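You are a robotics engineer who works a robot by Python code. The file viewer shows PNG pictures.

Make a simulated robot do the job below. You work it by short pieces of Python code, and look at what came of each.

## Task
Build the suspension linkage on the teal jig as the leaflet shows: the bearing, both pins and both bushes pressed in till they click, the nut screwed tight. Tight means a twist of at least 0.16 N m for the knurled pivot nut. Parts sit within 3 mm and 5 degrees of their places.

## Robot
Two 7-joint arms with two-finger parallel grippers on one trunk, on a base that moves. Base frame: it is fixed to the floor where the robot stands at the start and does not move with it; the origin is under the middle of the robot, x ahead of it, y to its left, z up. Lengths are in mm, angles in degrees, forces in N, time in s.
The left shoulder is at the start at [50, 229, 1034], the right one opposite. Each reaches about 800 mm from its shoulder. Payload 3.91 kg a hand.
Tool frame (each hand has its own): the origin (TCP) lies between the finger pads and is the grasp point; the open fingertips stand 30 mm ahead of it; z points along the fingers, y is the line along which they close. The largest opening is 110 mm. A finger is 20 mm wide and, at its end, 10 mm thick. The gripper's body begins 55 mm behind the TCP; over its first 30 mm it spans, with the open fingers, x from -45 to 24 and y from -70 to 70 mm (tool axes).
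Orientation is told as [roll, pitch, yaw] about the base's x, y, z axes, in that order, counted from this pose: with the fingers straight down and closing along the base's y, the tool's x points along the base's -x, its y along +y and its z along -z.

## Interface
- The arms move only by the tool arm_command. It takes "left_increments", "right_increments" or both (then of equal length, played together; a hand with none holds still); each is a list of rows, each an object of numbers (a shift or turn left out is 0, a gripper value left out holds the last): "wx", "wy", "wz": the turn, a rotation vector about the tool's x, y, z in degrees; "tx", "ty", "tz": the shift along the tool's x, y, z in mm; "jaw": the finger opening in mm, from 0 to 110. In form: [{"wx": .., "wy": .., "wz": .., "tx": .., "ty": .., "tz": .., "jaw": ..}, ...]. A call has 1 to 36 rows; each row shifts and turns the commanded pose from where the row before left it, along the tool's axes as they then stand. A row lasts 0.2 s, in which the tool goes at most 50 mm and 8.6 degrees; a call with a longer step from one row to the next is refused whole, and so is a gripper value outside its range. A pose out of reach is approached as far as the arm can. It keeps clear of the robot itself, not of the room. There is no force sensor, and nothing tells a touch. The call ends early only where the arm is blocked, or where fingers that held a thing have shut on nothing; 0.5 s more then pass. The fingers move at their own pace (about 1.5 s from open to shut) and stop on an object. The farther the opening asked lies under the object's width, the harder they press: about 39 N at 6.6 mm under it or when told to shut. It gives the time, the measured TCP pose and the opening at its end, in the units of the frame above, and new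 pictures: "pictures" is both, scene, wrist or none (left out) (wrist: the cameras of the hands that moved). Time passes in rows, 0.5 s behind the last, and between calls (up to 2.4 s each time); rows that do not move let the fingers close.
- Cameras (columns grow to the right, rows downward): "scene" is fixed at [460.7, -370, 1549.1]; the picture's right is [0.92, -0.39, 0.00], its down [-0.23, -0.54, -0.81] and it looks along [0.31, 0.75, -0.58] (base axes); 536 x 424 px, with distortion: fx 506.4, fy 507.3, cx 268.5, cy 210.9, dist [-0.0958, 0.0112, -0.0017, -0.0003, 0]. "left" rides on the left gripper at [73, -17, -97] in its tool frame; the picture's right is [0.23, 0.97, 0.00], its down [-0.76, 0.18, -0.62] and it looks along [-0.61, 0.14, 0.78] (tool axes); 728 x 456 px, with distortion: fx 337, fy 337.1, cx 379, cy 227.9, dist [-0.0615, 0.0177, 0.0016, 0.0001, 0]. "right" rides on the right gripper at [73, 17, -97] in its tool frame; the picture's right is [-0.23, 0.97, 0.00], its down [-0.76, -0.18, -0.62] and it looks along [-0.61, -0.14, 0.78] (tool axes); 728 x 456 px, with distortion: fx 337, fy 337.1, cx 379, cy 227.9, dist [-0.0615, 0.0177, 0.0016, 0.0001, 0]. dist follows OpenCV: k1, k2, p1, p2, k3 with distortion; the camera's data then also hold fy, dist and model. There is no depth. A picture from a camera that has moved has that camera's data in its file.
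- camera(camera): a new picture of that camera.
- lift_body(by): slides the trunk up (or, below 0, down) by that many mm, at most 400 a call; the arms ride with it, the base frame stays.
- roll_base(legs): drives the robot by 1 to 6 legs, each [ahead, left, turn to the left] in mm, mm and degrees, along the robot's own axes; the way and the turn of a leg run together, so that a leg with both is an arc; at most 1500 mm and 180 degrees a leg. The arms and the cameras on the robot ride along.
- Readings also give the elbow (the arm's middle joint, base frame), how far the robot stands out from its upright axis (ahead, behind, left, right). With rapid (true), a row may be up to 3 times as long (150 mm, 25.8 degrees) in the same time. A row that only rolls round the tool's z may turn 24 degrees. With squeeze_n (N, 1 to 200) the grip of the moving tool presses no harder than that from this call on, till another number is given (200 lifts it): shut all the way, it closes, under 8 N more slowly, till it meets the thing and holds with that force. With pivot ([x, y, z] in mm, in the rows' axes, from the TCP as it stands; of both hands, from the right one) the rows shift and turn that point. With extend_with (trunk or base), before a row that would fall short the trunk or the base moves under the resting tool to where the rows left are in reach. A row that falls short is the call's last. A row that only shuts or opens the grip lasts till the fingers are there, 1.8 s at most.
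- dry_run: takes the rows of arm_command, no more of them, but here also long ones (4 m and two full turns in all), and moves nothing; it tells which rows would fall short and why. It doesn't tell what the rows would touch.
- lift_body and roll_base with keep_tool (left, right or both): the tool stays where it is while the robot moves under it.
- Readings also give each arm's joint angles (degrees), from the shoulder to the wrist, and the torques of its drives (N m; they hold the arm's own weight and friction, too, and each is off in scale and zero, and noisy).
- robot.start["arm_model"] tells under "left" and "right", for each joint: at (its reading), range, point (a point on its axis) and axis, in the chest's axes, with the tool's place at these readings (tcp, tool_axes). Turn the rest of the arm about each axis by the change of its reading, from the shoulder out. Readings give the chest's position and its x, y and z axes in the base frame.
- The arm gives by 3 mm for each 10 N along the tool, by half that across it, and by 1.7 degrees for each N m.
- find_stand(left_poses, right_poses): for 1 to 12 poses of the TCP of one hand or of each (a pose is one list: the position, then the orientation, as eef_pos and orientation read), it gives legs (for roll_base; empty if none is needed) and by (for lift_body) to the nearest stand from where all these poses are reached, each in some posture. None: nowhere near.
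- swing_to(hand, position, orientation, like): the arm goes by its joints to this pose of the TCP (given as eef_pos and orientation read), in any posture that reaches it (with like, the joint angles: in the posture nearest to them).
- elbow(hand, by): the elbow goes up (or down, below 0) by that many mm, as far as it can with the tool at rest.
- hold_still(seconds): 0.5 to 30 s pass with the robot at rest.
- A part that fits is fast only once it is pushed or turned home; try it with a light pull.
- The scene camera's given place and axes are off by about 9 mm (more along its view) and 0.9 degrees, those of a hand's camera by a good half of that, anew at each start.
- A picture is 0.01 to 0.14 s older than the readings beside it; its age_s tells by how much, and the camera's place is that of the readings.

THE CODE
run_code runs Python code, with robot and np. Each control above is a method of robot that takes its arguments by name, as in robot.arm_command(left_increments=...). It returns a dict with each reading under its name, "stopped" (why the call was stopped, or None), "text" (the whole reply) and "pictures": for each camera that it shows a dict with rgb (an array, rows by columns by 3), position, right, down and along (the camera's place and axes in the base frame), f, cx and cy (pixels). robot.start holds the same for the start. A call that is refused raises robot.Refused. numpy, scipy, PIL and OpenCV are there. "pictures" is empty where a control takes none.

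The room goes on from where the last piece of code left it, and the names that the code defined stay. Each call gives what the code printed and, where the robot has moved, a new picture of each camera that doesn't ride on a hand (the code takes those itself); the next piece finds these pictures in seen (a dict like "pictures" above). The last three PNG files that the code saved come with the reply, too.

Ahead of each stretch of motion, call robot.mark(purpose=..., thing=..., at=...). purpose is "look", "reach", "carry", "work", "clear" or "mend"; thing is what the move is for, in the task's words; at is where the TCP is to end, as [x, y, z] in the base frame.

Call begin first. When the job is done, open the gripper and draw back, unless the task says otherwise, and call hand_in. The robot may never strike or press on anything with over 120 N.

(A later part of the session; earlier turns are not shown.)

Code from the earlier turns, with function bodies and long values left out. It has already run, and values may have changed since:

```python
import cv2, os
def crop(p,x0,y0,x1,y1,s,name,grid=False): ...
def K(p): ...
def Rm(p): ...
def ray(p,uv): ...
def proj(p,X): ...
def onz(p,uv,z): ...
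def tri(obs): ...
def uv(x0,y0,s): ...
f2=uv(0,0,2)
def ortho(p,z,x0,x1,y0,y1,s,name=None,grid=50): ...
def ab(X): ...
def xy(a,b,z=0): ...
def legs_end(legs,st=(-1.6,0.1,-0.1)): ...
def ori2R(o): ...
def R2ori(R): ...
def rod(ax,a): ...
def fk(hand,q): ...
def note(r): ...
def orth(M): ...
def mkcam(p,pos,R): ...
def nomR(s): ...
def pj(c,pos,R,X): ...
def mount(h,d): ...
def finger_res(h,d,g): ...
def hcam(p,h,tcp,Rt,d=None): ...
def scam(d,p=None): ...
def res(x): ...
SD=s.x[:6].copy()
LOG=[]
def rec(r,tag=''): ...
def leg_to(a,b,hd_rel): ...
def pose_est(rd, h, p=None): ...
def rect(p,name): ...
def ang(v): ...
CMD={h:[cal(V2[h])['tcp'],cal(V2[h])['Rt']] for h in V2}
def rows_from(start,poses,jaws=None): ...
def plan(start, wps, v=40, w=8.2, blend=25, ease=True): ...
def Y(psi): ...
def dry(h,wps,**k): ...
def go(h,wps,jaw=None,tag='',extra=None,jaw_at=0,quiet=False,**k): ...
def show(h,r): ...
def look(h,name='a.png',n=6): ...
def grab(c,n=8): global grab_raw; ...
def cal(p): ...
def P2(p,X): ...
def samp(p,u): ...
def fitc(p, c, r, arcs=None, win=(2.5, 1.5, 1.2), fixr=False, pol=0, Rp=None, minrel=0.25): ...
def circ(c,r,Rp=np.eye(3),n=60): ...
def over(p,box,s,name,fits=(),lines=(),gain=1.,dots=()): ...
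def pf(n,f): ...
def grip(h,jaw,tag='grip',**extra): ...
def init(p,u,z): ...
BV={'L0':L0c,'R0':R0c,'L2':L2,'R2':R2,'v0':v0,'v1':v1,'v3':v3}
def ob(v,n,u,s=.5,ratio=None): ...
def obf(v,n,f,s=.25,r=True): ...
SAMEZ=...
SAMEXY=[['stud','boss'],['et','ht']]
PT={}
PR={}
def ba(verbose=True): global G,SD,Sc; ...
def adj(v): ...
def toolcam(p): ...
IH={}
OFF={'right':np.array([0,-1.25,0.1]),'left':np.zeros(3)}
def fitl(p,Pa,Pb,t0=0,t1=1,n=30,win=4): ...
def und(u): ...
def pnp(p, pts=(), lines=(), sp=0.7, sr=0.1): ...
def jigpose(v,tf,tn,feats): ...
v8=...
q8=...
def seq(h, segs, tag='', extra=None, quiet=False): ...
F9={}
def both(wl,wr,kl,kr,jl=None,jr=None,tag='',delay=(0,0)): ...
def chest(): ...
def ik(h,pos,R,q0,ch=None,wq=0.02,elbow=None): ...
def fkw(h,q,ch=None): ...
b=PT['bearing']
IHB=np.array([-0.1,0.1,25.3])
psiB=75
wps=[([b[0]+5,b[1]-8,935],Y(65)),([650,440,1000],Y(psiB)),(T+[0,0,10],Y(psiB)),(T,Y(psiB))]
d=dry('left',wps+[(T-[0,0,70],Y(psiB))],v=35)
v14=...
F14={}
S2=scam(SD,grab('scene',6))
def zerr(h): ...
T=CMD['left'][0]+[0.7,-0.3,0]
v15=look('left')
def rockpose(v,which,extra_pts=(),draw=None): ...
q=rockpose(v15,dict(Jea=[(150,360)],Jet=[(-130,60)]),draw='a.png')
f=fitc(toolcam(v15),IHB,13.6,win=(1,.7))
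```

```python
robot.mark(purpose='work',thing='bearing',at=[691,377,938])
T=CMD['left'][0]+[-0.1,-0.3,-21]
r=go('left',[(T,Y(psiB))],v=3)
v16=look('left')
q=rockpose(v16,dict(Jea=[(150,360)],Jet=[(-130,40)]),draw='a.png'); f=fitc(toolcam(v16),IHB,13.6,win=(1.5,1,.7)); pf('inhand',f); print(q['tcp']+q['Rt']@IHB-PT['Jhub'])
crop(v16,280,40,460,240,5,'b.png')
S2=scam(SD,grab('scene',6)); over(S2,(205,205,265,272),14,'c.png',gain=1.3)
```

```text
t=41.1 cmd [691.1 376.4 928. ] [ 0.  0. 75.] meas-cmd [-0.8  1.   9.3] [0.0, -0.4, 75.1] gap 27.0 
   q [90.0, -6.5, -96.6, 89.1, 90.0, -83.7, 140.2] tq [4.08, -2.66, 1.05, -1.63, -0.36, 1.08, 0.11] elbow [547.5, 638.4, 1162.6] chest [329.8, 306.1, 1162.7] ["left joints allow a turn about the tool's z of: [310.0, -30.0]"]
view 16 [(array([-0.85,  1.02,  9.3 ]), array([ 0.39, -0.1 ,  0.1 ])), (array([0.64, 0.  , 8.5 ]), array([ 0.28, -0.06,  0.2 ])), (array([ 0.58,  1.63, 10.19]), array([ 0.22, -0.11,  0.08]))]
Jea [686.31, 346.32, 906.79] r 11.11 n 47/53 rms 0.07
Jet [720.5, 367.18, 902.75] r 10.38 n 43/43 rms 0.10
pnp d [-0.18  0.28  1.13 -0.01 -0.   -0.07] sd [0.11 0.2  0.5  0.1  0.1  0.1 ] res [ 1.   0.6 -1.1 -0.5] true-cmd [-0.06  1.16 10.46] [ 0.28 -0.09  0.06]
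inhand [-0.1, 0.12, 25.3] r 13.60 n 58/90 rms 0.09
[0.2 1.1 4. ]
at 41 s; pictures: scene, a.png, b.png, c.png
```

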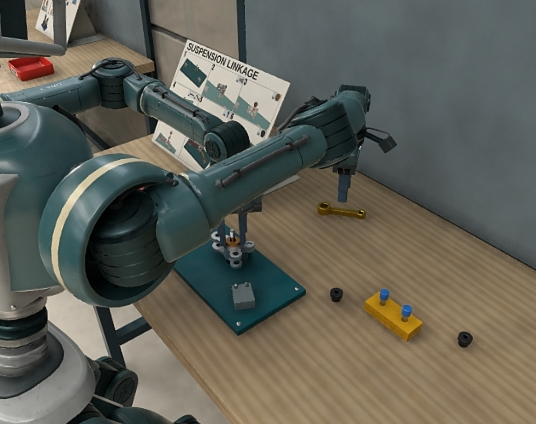

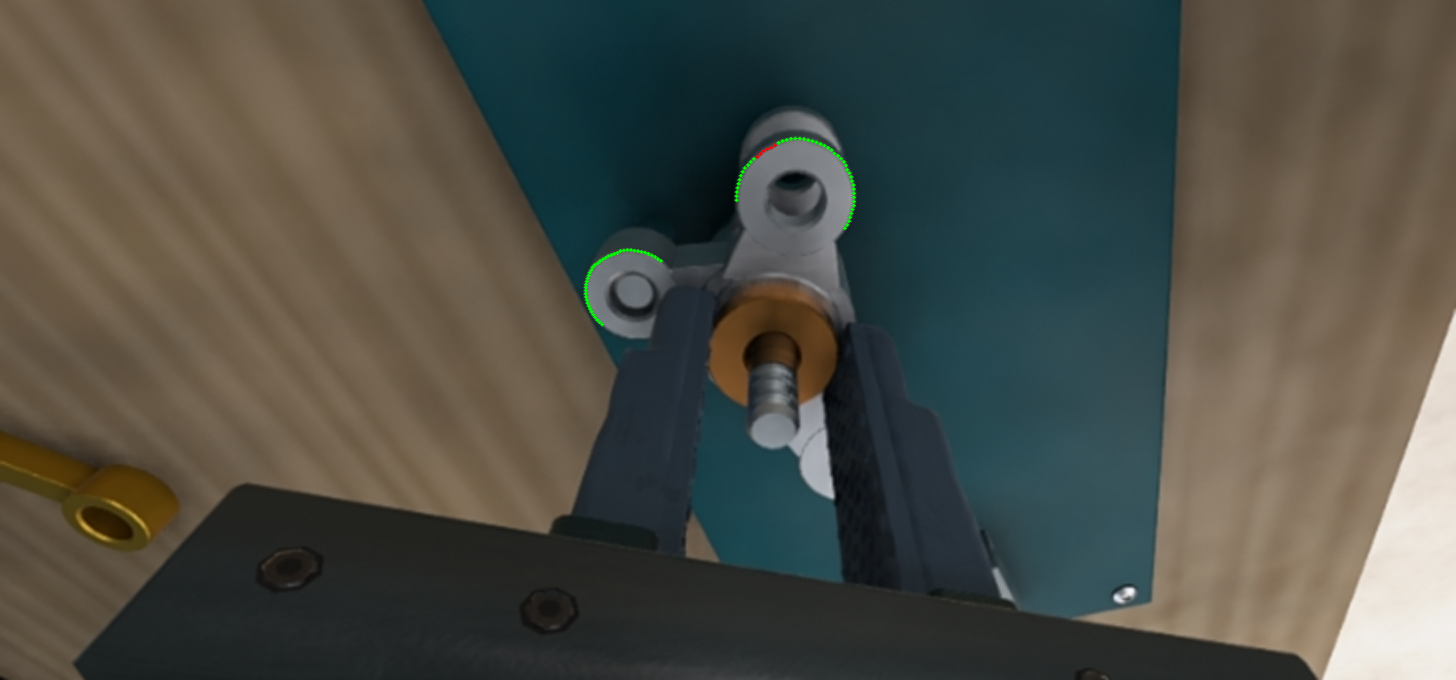

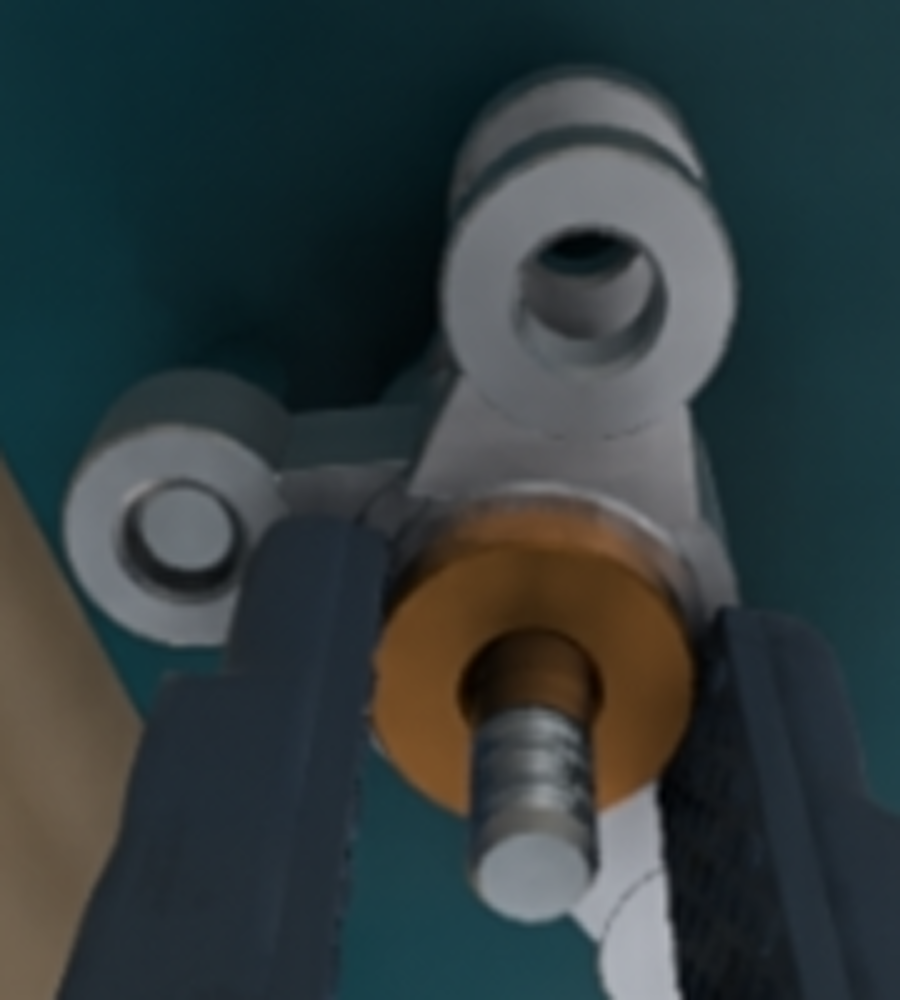

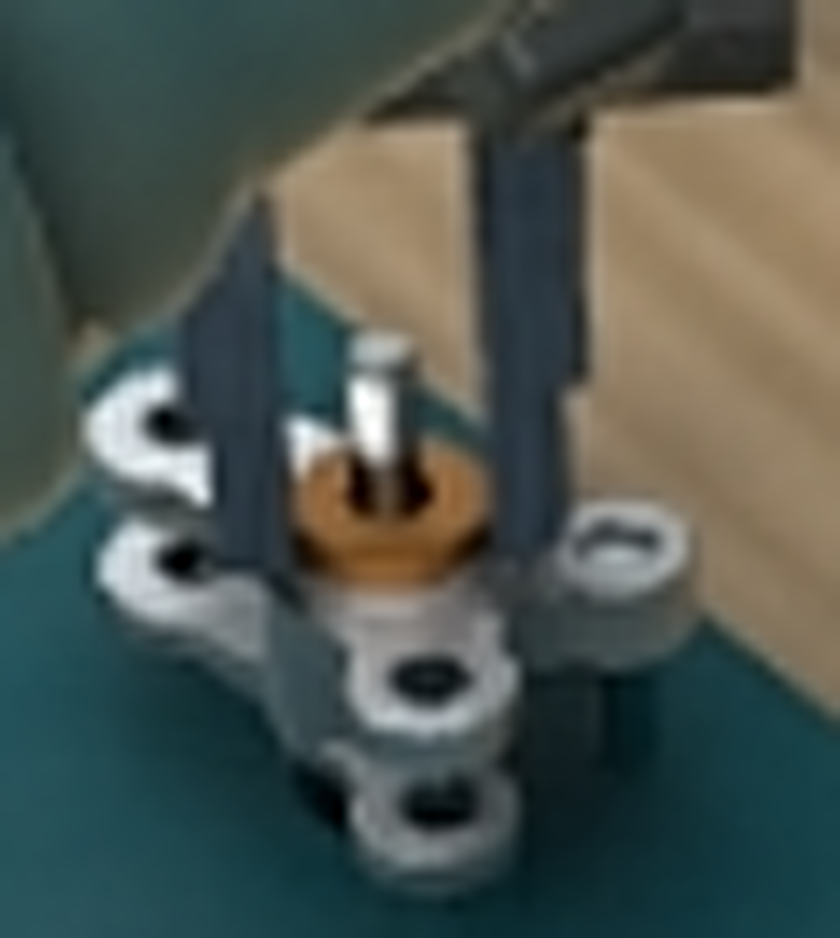

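```python
T=CMD['left'][0].copy()
r=go('left',[(T+[0,0,-5],Y(psiB))],v=3)
v17=look('left',None)
q=rockpose(v17,dict(Jea=[(150,360)],Jet=[(-130,40)])); f=fitc(toolcam(v17),IHB,13.6,win=(1.5,1,.7)); pf('inhand',f); print(q['tcp']+q['Rt']@IHB-PT['Jhub'])
r=go('left',[(T+[0,0,13],Y(psiB))],v=6)
v18=look('left',None)
q=rockpose(v18,dict(Jea=[(150,360)],Jet=[(-130,40)])); f=fitc(toolcam(v18),IHB,13.6,win=(1.5,1,.7)); pf('inhand',f); print(q['tcp']+q['Rt']@IHB-PT['Jhub'])
def shift(pa,pb,box):
    x0,y0,x1,y1=box; a=pa['avg'].mean(2).astype(np.float32); b_=pb['avg'].mean(2).astype(np.float32)
    X0,Y0=max(x0-25,0),max(y0-25,0); m=cv2.matchTemplate(b_[Y0:y1+25,X0:x1+25],a[y0:y1,x0:x1],cv2.TM_CCOEFF_NORMED); j,i=np.unravel_index(m.argmax(),m.shape)
    M=np.float32([[1,0,X0+i],[0,1,Y0+j]])
    try: cc,M=cv2.findTransformECC(a[y0:y1,x0:x1],b_,M,cv2.MOTION_TRANSLATION,(3,100,1e-6),None,1)
    except cv2.error: cc=-1
    return np.round([M[0,2]-x0,M[1,2]-y0,cc],2).tolist()
for n,bx in dict(eye=(365,65,432,118),tail=(288,120,325,170),stud=(372,195,402,226),screw=(550,285,582,308)).items(): print(n,shift(v16,v17,bx),shift(v16,v18,bx))
crop(v17,280,40,460,240,5,'a.png');crop(v18,280,40,460,240,5,'b.png')
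```

```text
t=41.8 cmd [691.1 376.4 923. ] [ 0.  0. 75.] meas-cmd [-0.8  1.  14.3] [-0.1, -0.3, 75.3] gap 27.0 
   q [89.9, -6.5, -96.6, 89.0, 89.9, -83.7, 140.2] tq [2.34, -3.19, -2.5, -1.65, -0.42, 1.24, 0.12] elbow [546.4, 635.5, 1160.1] chest [329.3, 306.1, 1162.6] ["left joints allow a turn about the tool's z of: [310.0, -30.0]"]
view 17 [(array([-0.85,  1.02, 14.3 ]), array([ 0.26, -0.17,  0.3 ])), (array([ 0.72,  0.21, 13.1 ]), array([ 0.28, -0.11,  0.29])), (array([ 0.54,  1.65, 15.2 ]), array([ 0.22, -0.15,  0.09]))]
Jea [686.37, 346.36, 906.79] r 11.11 n 47/53 rms 0.08
Jet [720.54, 367.25, 902.75] r 10.37 n 43/43 rms 0.09
pnp d [-0.22  0.23  1.12 -0.01  0.   -0.08] sd [0.12 0.21 0.51 0.1  0.1  0.1 ] res [ 1.1  0.7 -1.3 -0.6] true-cmd [-0.08  1.19 15.32] [ 0.24 -0.14  0.14]
inhand [-0.1, 0.1, 25.3] r 13.59 n 59/90 rms 0.09
[0.2 1.1 3.9]
t=43.0 cmd [691.1 376.4 941. ] [ 0.  0. 75.] meas-cmd [-1.1  0.  -0.7] [0.1, -0.2, 75.2] gap 27.0 
   q [90.8, -6.4, -96.7, 89.6, 90.8, -83.5, 140.4] tq [10.78, -0.68, 10.38, -0.76, 0.33, 0.36, 0.09] elbow [549.3, 636.7, 1165.5] chest [331.4, 306.0, 1165.2] ["left joints allow a turn about the tool's z of: [310.0, -30.0]"]
view 18 [(array([-1.15,  0.02, -0.7 ]), array([0.22, 0.05, 0.2 ])), (array([ 0.01, -0.42,  0.82]), array([0.25, 0.09, 0.09])), (array([-0.68,  1.78,  0.99]), array([0.3 , 0.13, 0.13]))]
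Jea [685.54, 346.26, 906.79] r 11.18 n 48/53 rms 0.12
Jet [720.05, 367.13, 902.75] r 10.42 n 42/43 rms 0.12
pnp d [ 0.47  0.57  0.51 -0.   -0.01 -0.03] sd [0.11 0.18 0.44 0.1  0.1  0.09] res [ 0.3  0.4 -0.5 -0.2] true-cmd [-0.13  1.03  0.88] [0.26 0.08 0.11]
inhand [-0.13, 0.12, 25.3] r 13.59 n 59/90 rms 0.08
[0.  0.9 7.4]
eye [0.08, 0.05, 1.0] [-0.81, -2.15, 0.99]
tail [0.01, 0.02, 1.0] [1.02, -3.01, 0.99]
stud [-0.05, 0.09, 1.0] [-0.31, -5.15, 0.95]
screw [0.12, 0.16, 1.0] [-2.04, -3.34, 0.99]
at 43 s; pictures: scene, a.png, b.png
```

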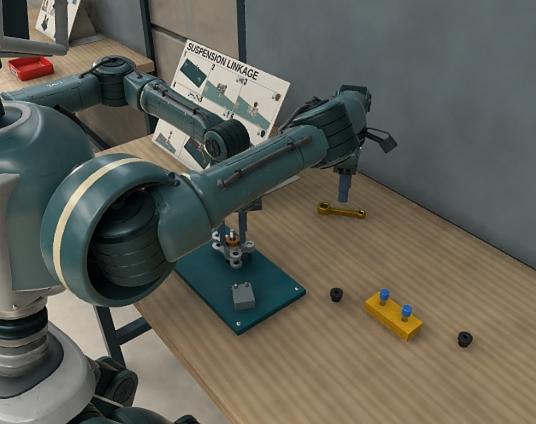

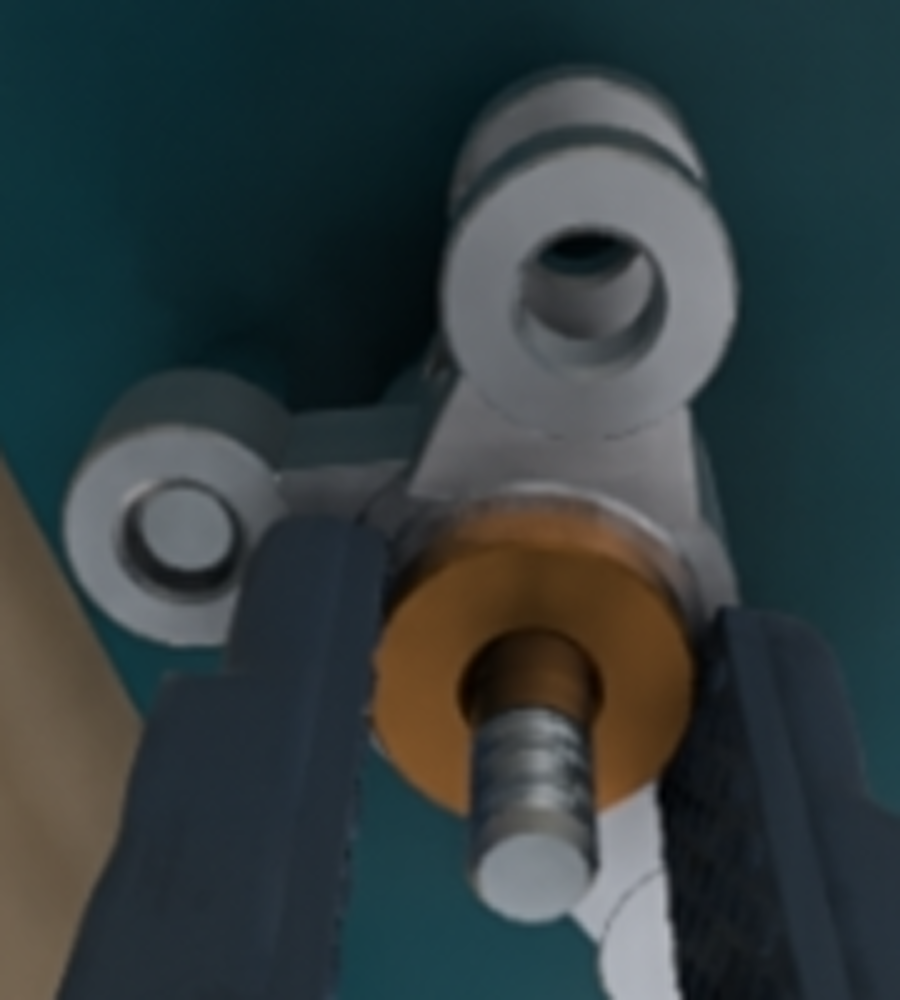

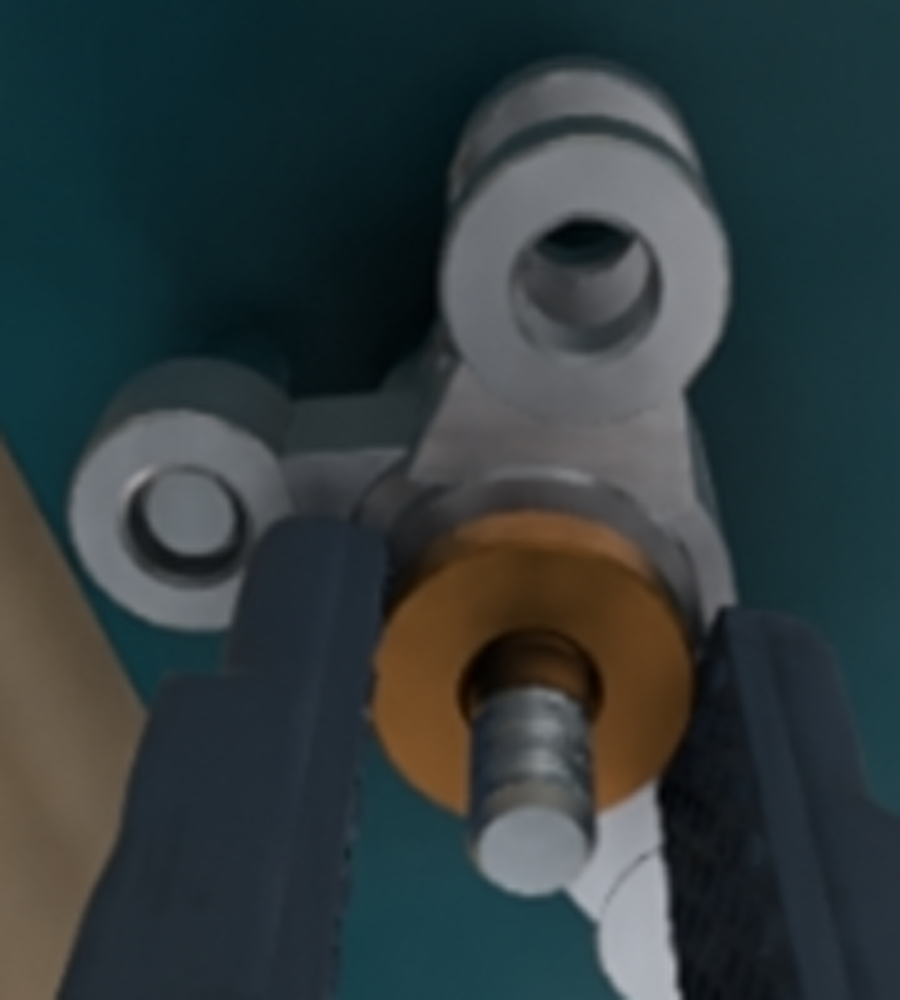

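```python
robot.mark(purpose='mend',thing='bearing',at=[691,377,940])
T=np.array([691.0,376.8,937.8])
r=seq('left',[('m',[(T,Y(psiB))],dict(v=6)),('j',33),('m',[(T+[0,0,1.8],Y(psiB))],dict(v=6))])
v19=look('left',None)
q=rockpose(v19,dict(Jea=[(150,360)],Jet=[(-130,40)])); f=fitc(toolcam(v19),IHB+[0,0,1.5],13.6,win=(1.5,1,.7)); pf('inhand',f); print(q['tcp']+q['Rt']@f['c']-PT['Jhub'])
for n,bx in dict(eye=(365,65,432,118),tail=(288,120,325,170),stud=(372,195,402,226),screw=(550,285,582,308),flange=(365,138,410,172)).items(): print(n,shift(v16,v19,bx))
crop(v19,320,110,450,230,8,'a.png');crop(v17,320,110,450,230,8,'b.png')
```

```text
t=44.1 cmd [691.  376.8 939.6] [ 0.  0. 75.] meas-cmd [ 0.1 -0.7  0.3] [0.1, -0.2, 75.2] gap 33.0 
   q [90.6, -6.4, -96.8, 89.5, 90.6, -83.4, 140.3] tq [11.13, 0.36, 8.78, -0.96, 0.03, 0.01, 0.11] elbow [551.5, 637.6, 1165.6] chest [331.2, 305.8, 1165.4] ["left joints allow a turn about the tool's z of: [310.0, -30.0]"]
view 19 [(array([ 0.1, -0.7,  0.3]), array([0.22, 0.05, 0.2 ])), (array([ 0.4 , -0.77,  0.94]), array([0.25, 0.06, 0.07])), (array([0.19, 1.44, 0.6 ]), array([0.23, 0.05, 0.13]))]
Jea [686.39, 346.82, 906.79] r 11.20 n 51/53 rms 0.12
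Jet [720.83, 367.78, 902.75] r 10.49 n 39/43 rms 0.08
pnp d [-0.31  0.    0.45 -0.01  0.01 -0.06] sd [0.11 0.19 0.44 0.1  0.1  0.1 ] res [ 0.7  0.5 -0.8 -0.5] true-cmd [-0.08 -0.    1.07] [0.22 0.06 0.07]
inhand [-1.0, 0.05, 26.8] r 13.99 n 53/90 rms 0.13
[0.2 1.2 4.7]
eye [-0.83, 0.03, 0.99]
tail [0.04, -0.71, 0.92]
stud [-0.39, -1.68, 0.98]
screw [-1.5, -1.55, 0.99]
flange [0.07, -0.1, 0.92]
at 44 s; pictures: scene, a.png, b.png
```

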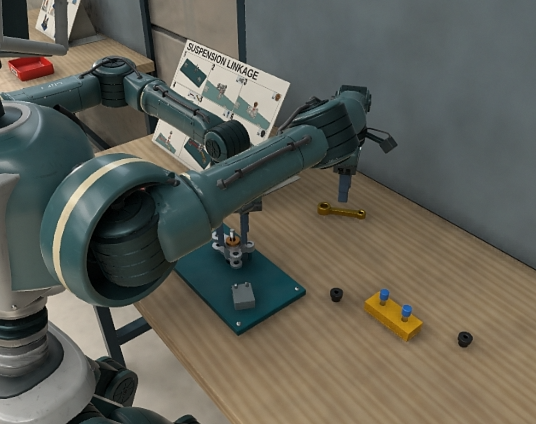

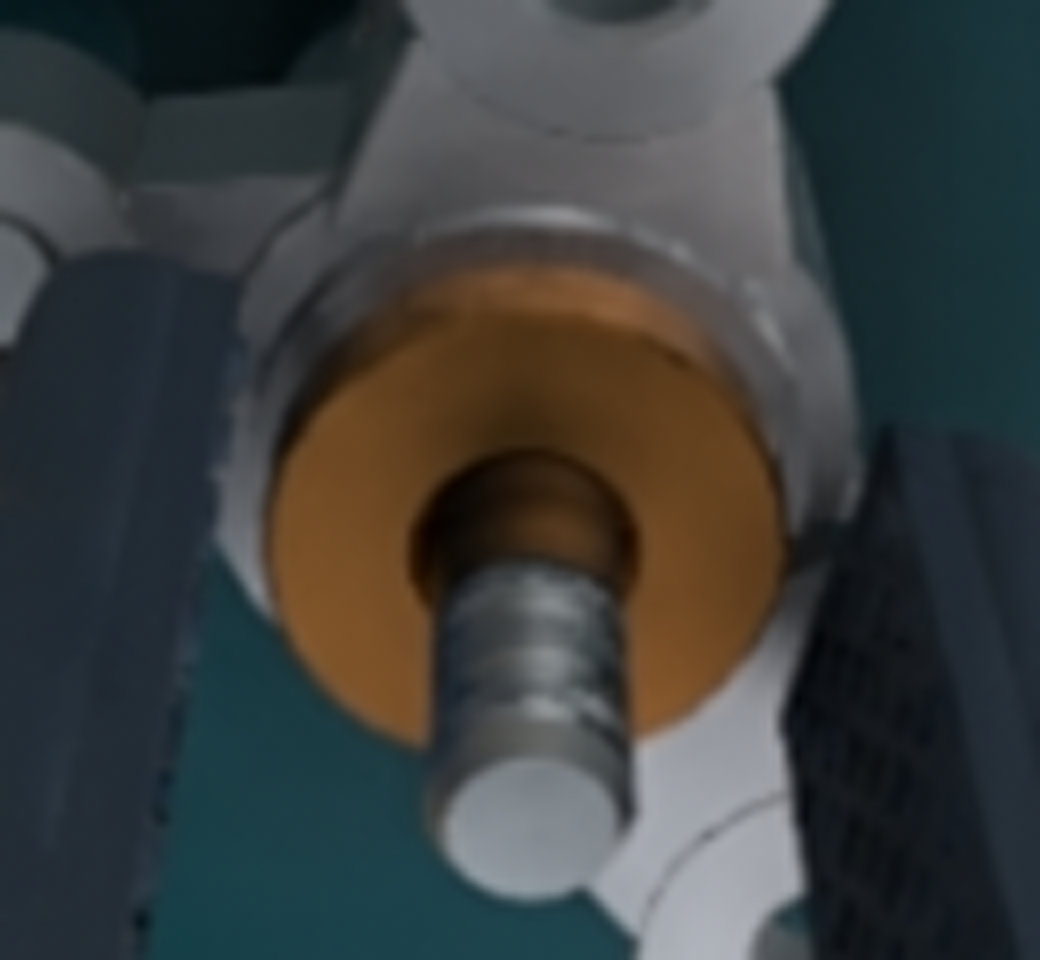

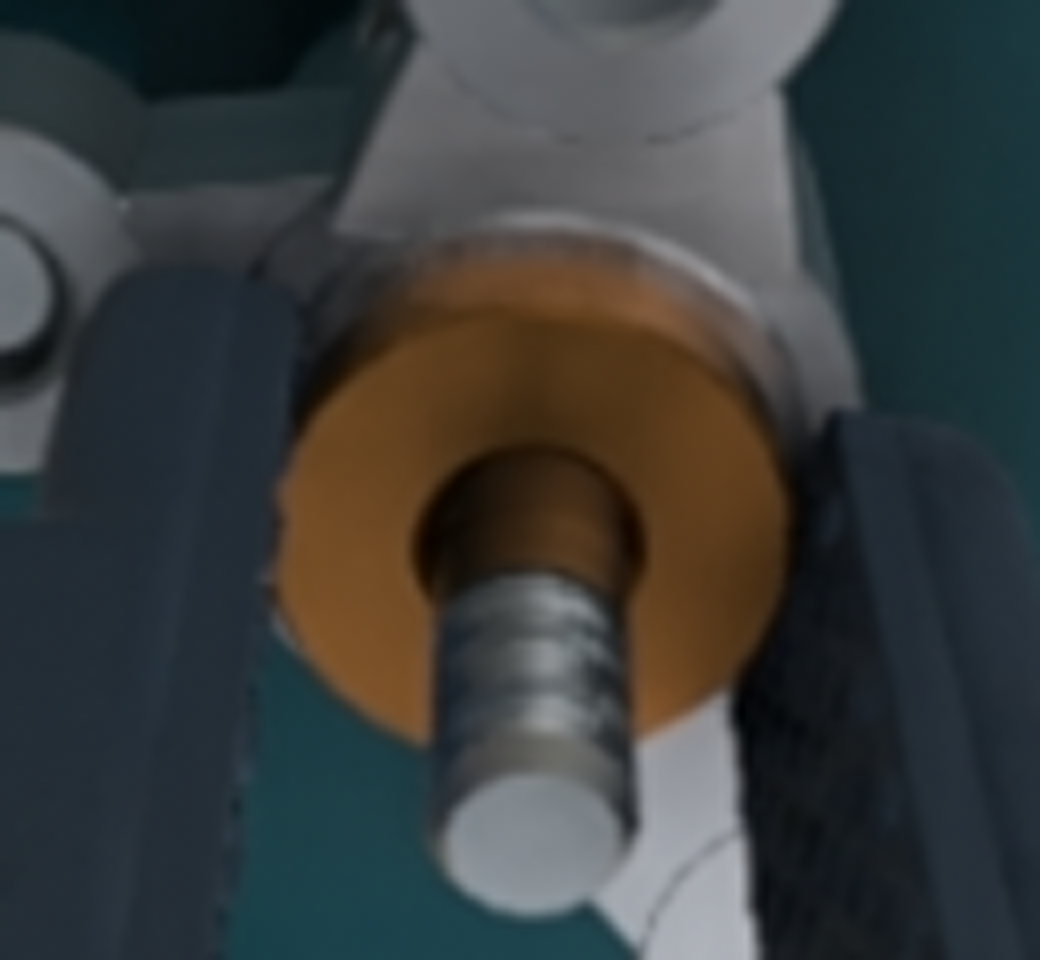

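```python
T=CMD['left'][0].copy()
r=seq('left',[('j',0),('m',[(T+[0,0,20],Y(psiB))],dict(v=8)),('m',[(T+[0,0,2],Y(psiB))],dict(v=6,ease=False)),('m',[(T+[0,0,-12],Y(psiB))],dict(v=3,ease=False))])
v20=look('left',None)
q=rockpose(v20,dict(Jea=[(150,360)],Jet=[(-130,40)])); f=fitc(toolcam(v20),IHB+[-.8,0,1.5],13.7,win=(1.5,1,.7)); pf('inhand',f); print(q['tcp']+q['Rt']@f['c']-PT['Jhub'])
for n,bx in dict(eye=(365,65,432,118),tail=(288,120,325,170),stud=(372,195,402,226),screw=(550,285,582,308),flange=(365,138,410,172)).items(): print(n,shift(v16,v20,bx))
crop(v20,320,110,450,230,8,'a.png')
```

```text
t=47.1 cmd [691.  376.8 927.6] [ 0.  0. 75.] meas-cmd [ 0.1  0.  10.3] [0.0, -0.2, 75.2] gap 26.9 
   q [89.9, -6.4, -96.5, 89.2, 89.9, -83.6, 140.2] tq [5.0, -0.6, -0.41, -1.22, -0.51, 0.62, 0.12] elbow [550.1, 637.9, 1164.2] chest [328.9, 306.5, 1165.9] ["left joints allow a turn about the tool's z of: [310.0, -30.0]"]
view 20 [(array([ 0.1,  0. , 10.3]), array([ 0.19, -0.05,  0.2 ])), (array([-0.14, -0.14, 12.08]), array([ 0.11, -0.13,  0.19])), (array([ 1.02,  0.15, 11.14]), array([ 0.17, -0.11,  0.01]))]
Jea [686.7, 346.67, 906.79] r 11.16 n 50/53 rms 0.09
Jet [721.0, 367.73, 902.75] r 10.47 n 43/43 rms 0.10
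pnp d [-0.54  0.06  0.62 -0.02  0.01 -0.11] sd [0.12 0.2  0.48 0.1  0.1  0.11] res [ 1.2  1.  -1.2 -1. ] true-cmd [-0.22  0.06 11.79] [ 0.14 -0.08  0.03]
inhand [-1.23, 0.25, 26.8] r 13.73 n 48/90 rms 0.11
[0.  1.5 3.5]
eye [-0.95, 1.02, 0.99]
tail [-0.1, 0.66, 0.99]
stud [-0.17, 0.14, 0.99]
screw [-0.53, -0.01, 1.0]
flange [-0.36, 0.84, 0.98]
at 47 s; pictures: scene, a.png
```

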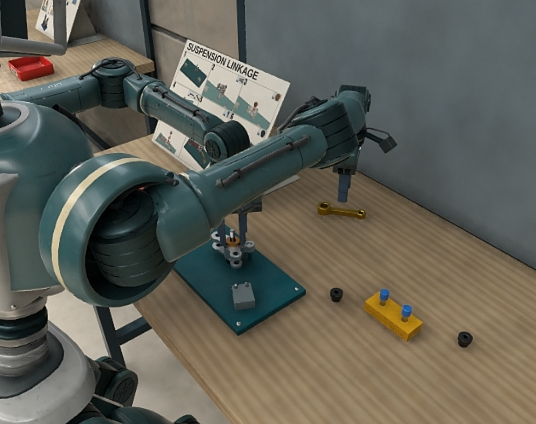

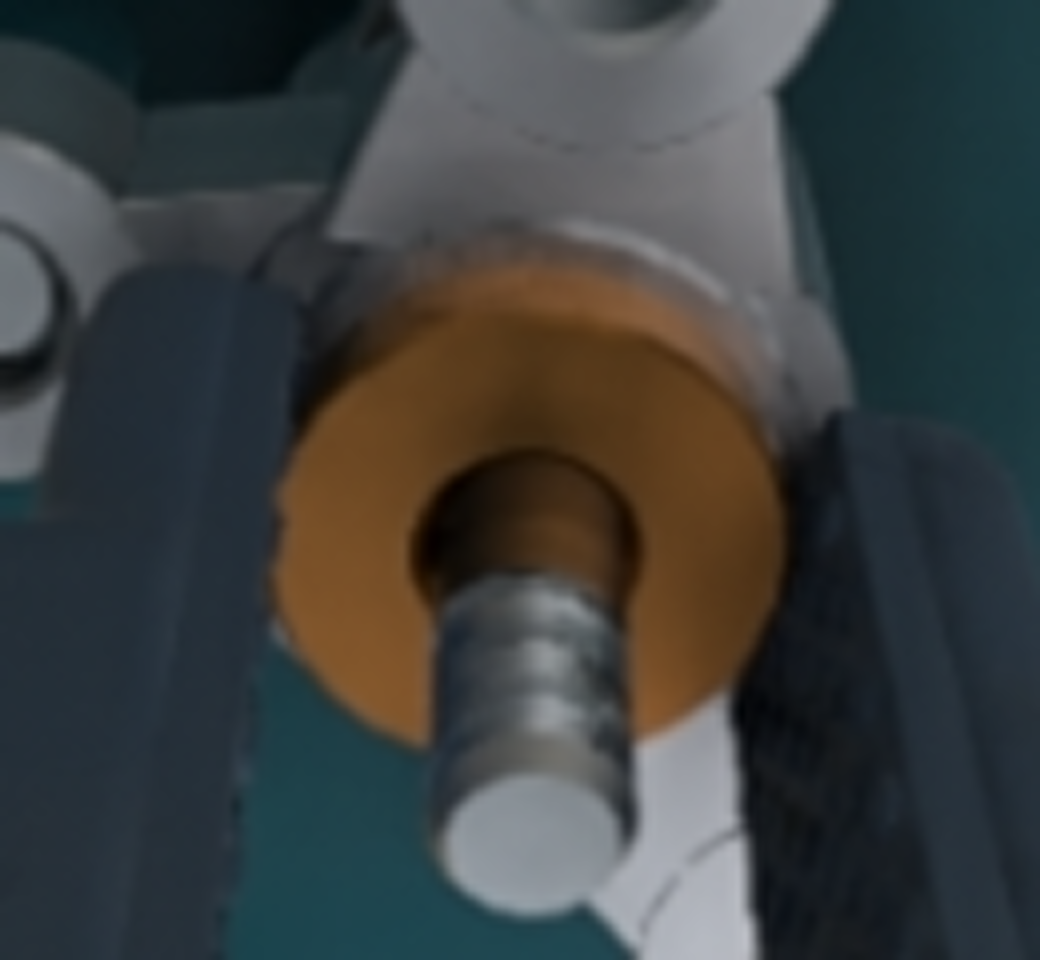

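```python
r=go('left',[(T+[0,0,2.0],Y(psiB))],v=6)
v21=look('left',None)
for n,bx in dict(eye=(365,65,432,118),tail=(288,120,305,170),post=(305,136,328,158),stud=(372,195,402,226),screw=(550,285,582,308),flange=(365,148,410,172)).items(): print(n,shift(v20,v21,bx))
crop(v21,280,40,460,240,5,'a.png');crop(v20,280,40,460,240,5,'b.png')
```

```text
t=48.3 cmd [691.  376.8 941.6] [ 0.  0. 75.] meas-cmd [ 0.8 -0.7 -0.2] [0.1, -0.2, 75.2] gap 26.9 
   q [90.3, -6.3, -96.0, 89.5, 90.3, -84.2, 140.3] tq [11.25, 0.6, 9.19, -1.16, -0.02, 0.03, 0.09] elbow [549.4, 638.5, 1163.9] chest [330.7, 306.3, 1164.9] ["left joints allow a turn about the tool's z of: [310.0, -30.0]"]
view 21 [(array([ 0.8, -0.7, -0.2]), array([0.22, 0.05, 0.2 ])), (array([ 0.19, -0.18,  1.3 ]), array([0.22, 0.06, 0.13])), (array([-0.15,  0.22,  1.78]), array([0.22, 0.09, 0.03]))]
eye [0.08, 0.05, 1.0]
tail [0.15, -0.09, 0.98]
post [1.93, -3.11, 0.76]
stud [0.38, -5.51, 0.92]
screw [-1.92, -3.68, 0.99]
flange [0.17, 0.13, 0.98]
at 48 s; pictures: scene, a.png, b.png
```

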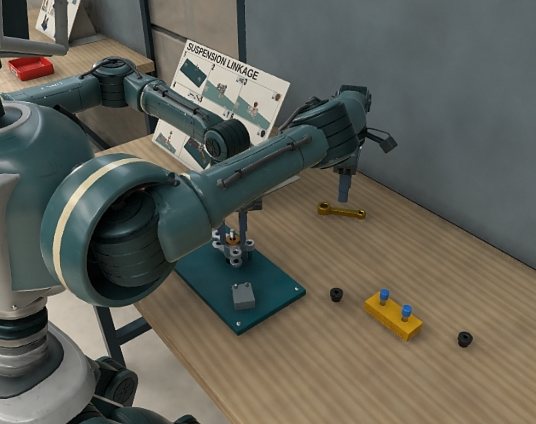

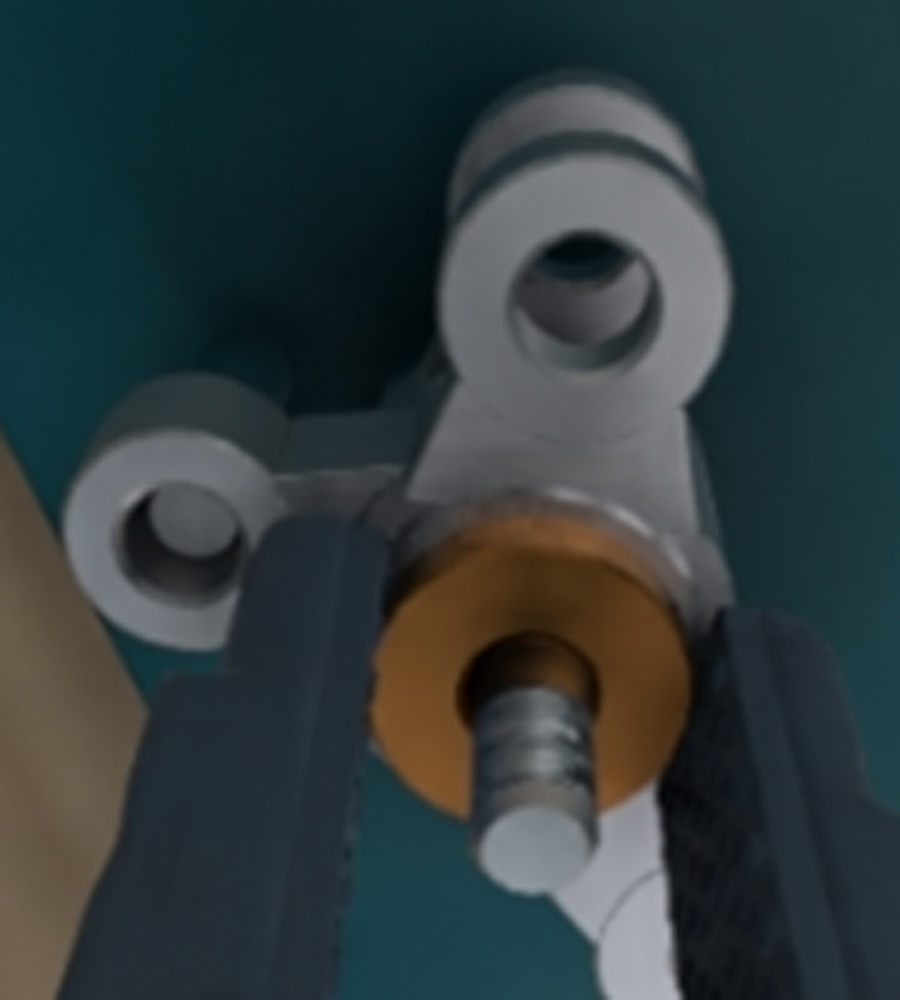

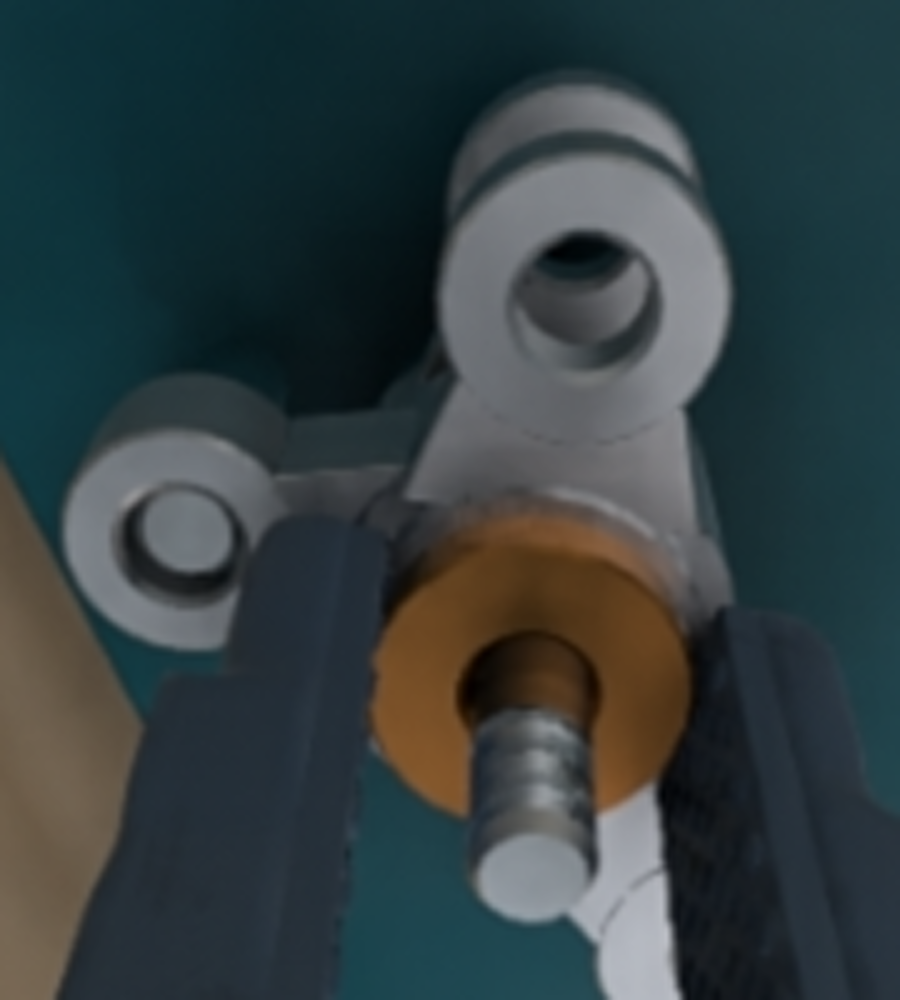

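```python
robot.mark(purpose='clear',thing='bearing',at=[691,377,985])
r=seq('left',[('m',[(T+[0,0,-1.8],Y(psiB))],dict(v=6)),('j',38),('m',[(T+[0,0,42],Y(psiB+3))],dict(v=30))])
v22=look('left','b.png')
rd_=PT['red_big']-PT['red_small']; rd_[2]=0; LR=np.linalg.norm(rd_); rd_/=LR; Rp_=PT['red_small']+rd_*46; psiRed=ang(rd_); print(LR,Rp_,psiRed)
robot.mark(purpose='reach',thing='red link',at=[float(Rp_[0]),float(Rp_[1]),881])
r=go('left',[([640,520,978],Y(88)),([Rp_[0],Rp_[1]-.5,925],Y(psiRed-.2))],jaw=30,v=45,blend=60)
v23=look('left')
```

```text
t=50.1 cmd [691.  376.8 981.6] [ 0.  0. 78.] meas-cmd [ 0.1 -0.5 -0.4] [0.0, -0.1, 78.0] gap 37.7 
   q [94.2, -6.0, -92.7, 89.9, 94.2, -87.0, 143.0] tq [11.25, 1.16, 8.93, -2.25, 0.03, -0.02, 0.05] elbow [547.1, 640.9, 1187.3] chest [330.6, 306.2, 1164.9] ["left joints allow a turn about the tool's z of: [310.0, -30.0]"]
view 22 [(array([ 0.1, -0.5, -0.4]), array([ 0.1 , -0.02, -0.  ])), (array([-0.27, -0.62, -0.19]), array([ 0.09,  0.07, -0.09])), (array([ 0.87,  0.61, -0.59]), array([ 0.01,  0.07, -0.21]))]
110.07003433997144 [571.9 703.4 860.8] 99.88907757035501
t=52.3 cmd [571.9 702.9 925. ] [ 0.   0.  99.7] meas-cmd [-0.5  1.5  0.6] [0.0, 0.2, 99.4] gap 29.8 
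   q [90.6, 54.2, -99.8, 114.8, 86.6, -81.3, 129.7] tq [9.89, 0.07, 8.08, -0.64, -0.13, -0.06, 0.13] elbow [305.4, 836.5, 1160.6] chest [330.5, 306.2, 1161.2] ["left joints allow a turn about the tool's z of: [300.0, -40.0]"]
view 23 [(array([-0.55,  1.48,  0.6 ]), array([-0.2 , -0.03, -0.29])), (array([-1.09, -0.08, -1.31]), array([-0.25,  0.02, -0.2 ])), (array([-0.62,  1.78,  0.4 ]), array([-0.19,  0.05, -0.18]))]
at 52 s; pictures: scene, b.png, a.png
```

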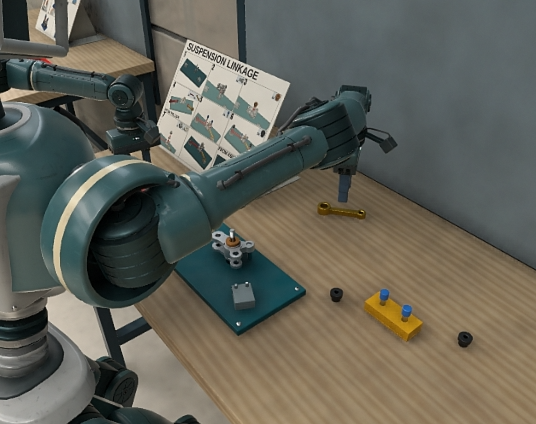

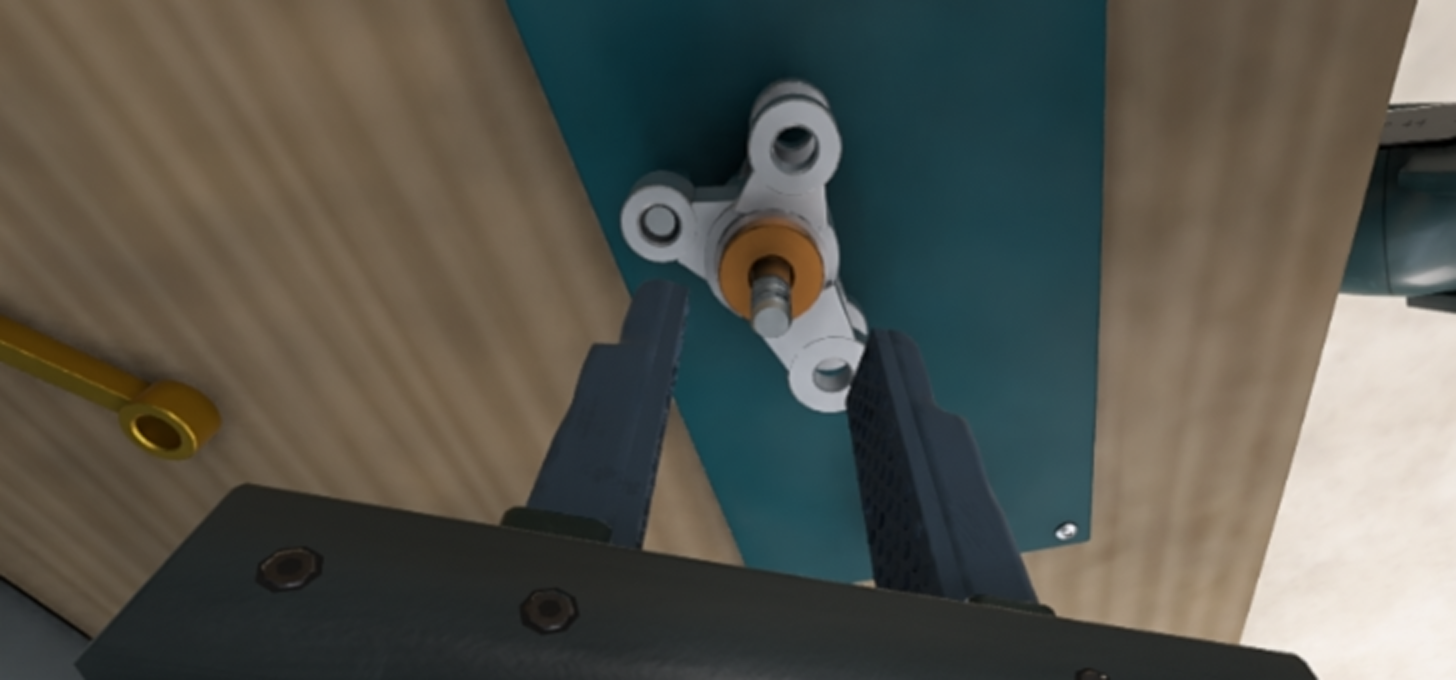

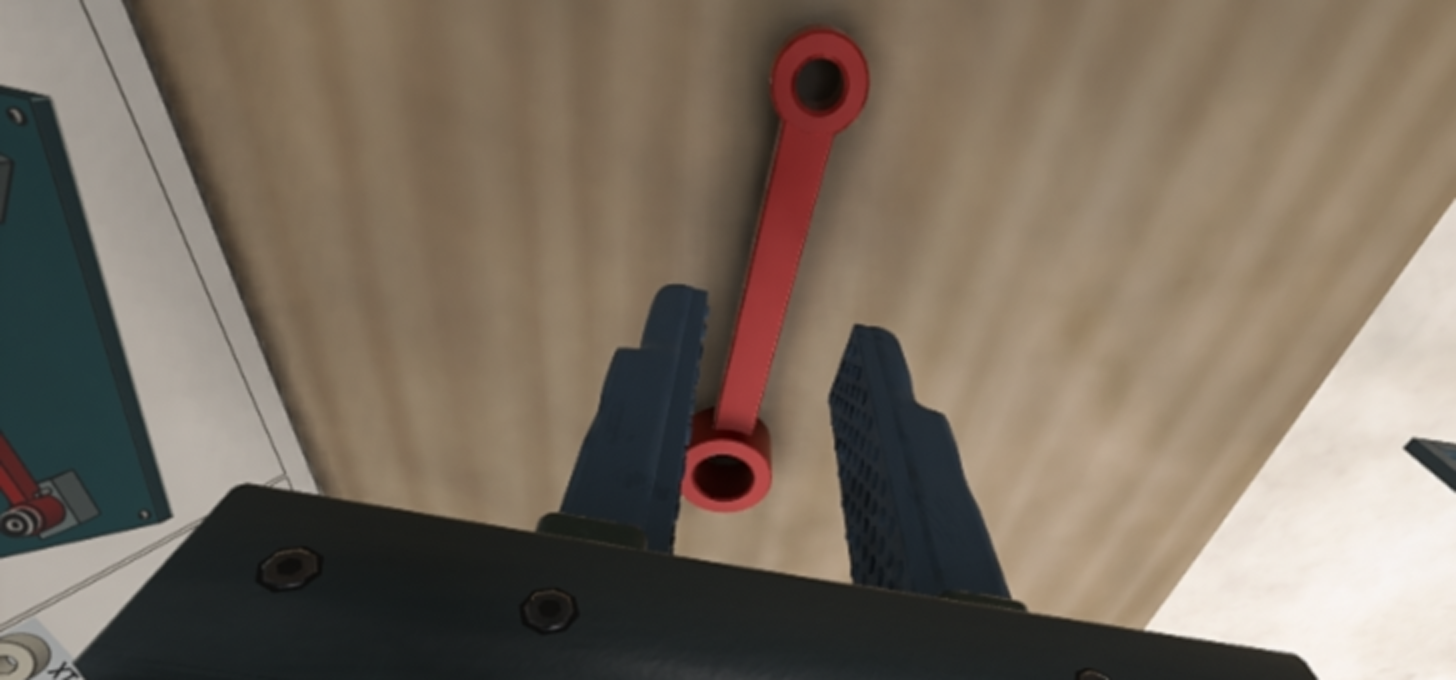

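```python
BV['v23']=v23; BV['v22']=v22
for n,r_,arcs in [('red_small',10.7,[(130,430)]),('red_big',14.7,[(30,330)])]:
    f=fitc(v23,PT[n],r_,arcs,win=(1.5,1,.8)); pf(n,f); obf('v23',n,f,.3,False)
for n,r_,arcs in [('Jea',11.2,[(120,390)]),('Jet',10.3,[(-140,100)]),('Jeb',13.2,[(-10,120),(230,300)])]:
    f=fitc(v22,PT[n],r_,arcs,win=(1.5,.8,.5),fixr=n=='Jeb'); pf(n,f); obf('v22',n,f,.6,False)
ob('v22','scrNL',f2(1066,531),.5); ob('v22','cNL',f2(1091,540),.6); obf('v22','gold_big',fitc(v22,PT['gold_big'],14.65,win=(2,1.2,1)),.5,False)
ob('v22','stud',f2(772,319),.6); ob('v22','post',f2(660,220),.6)
SAMEXY[0]=['stud','boss','Jhub']
ba(['Jhub','Jea','Jeb','Jet','hub','ea','eb','et','bearing','red_small','red_big','gold_small','gold_big','stud','boss','post','cNL','pegL1','pegL2'])
q=adj('v12'); s_=PT['red_small']; bg=PT['red_big']
over(q,(60,45,280,275),4,'a.png',lines=[circ(s_,10.7),circ(s_-[0,0,12],11)],gain=1.6)
q=adj('v11'); over(q,(140,30,320,250),5,'b.png',lines=[circ(s_,10.7),circ(s_-[0,0,12],11),circ(bg,14.7),circ(bg-[0,0,18],15)],gain=1.5)
q=adj('v22'); bg=PT['gold_big']; over(q,(0,150,120,240),8,'c.png',lines=[circ(bg,14.7),circ(bg-[0,0,18],15)],gain=1.8)
```

```text
red_small [578.85, 658.05, 860.85] r 10.42 n 61/75 rms 0.14
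red_big [560.07, 766.19, 866.27] r 14.59 n 66/75 rms 0.16
Jea [686.18, 347.16, 906.79] r 11.21 n 64/68 rms 0.08
Jet [720.87, 367.98, 902.75] r 10.30 n 60/60 rms 0.08
Jeb [671.71, 409.85, 909.14] r 13.20 n 38/51 rms 0.11
rms 0.48775200719237444 outl []
L [-3.18 -1.45 -1.66  0.38 -0.28  0.03] [0.31 0.16 0.65 0.05 0.07 0.06]
R [ 0.16 -2.45 -5.8  -0.12  0.12  0.21] [0.32 0.14 0.65 0.05 0.07 0.05]
[  9.55  30.1   55.64  23.07 -63.58  45.94  25.17] [  4.26  14.01 -11.52  -0.25   0.45   0.08]
Jea [685.9  347.26 906.03] [0.29 0.41 1.46] 11.23
Jeb [671.36 410.72 907.67] [0.31 0.46 0.91] 13.22
Jet [720.77 368.19 902.08] [0.31 0.55 1.58] 10.31
Jhub [690.82 377.42 907.66] [0.25 0.32 0.89] 11.08
bearing [475.11 713.6  870.05] [0.4  0.77 1.43] 5.9
boss [690.83 377.44 875.15] [0.26 0.32 0.99] 17.1
cNL [537.75 524.26 862.47] [0.53 0.61 0.91] 0
ea [990.67 319.63 879.42] [0.53 0.43 1.41] 11.39
eb [1019.25  261.35  881.4 ] [0.57 0.57 1.07] 13.36
et [961.39 291.19 874.75] [0.4  0.49 1.22] 10.21
gold_big [940.49 468.07 867.28] [0.47 0.45 0.86] 14.65
gold_small [1009.3   418.16  861.95] [0.56 0.52 1.61] 10.18
hub [993.04 289.24 881.37] [0.48 0.49 1.08] 0
pegL1 [618.   490.69 889.24] [0.55 0.68 0.93] 0
pegL2 [636.34 500.52 889.27] [0.54 0.71 0.93] 0
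post [720.91 367.66 899.54] [0.27 0.34 0.96] 0
red_big [560.53 766.08 866.63] [0.42 0.59 0.96] 14.68
red_small [579.27 657.99 861.44] [0.45 0.39 0.91] 10.7
stud [690.83 377.43 938.37] [0.25 0.32 0.79] 4.08
v8 [ 0.39 -0.31 -0.46  0.01 -0.05  0.01]
v23 [ 0.35  0.04  0.15  0.01 -0.01 -0.01]
v22 [-0.25  0.1   0.11 -0.02 -0.04 -0.01]
at 52 s; pictures: a.png, b.png, c.png
```

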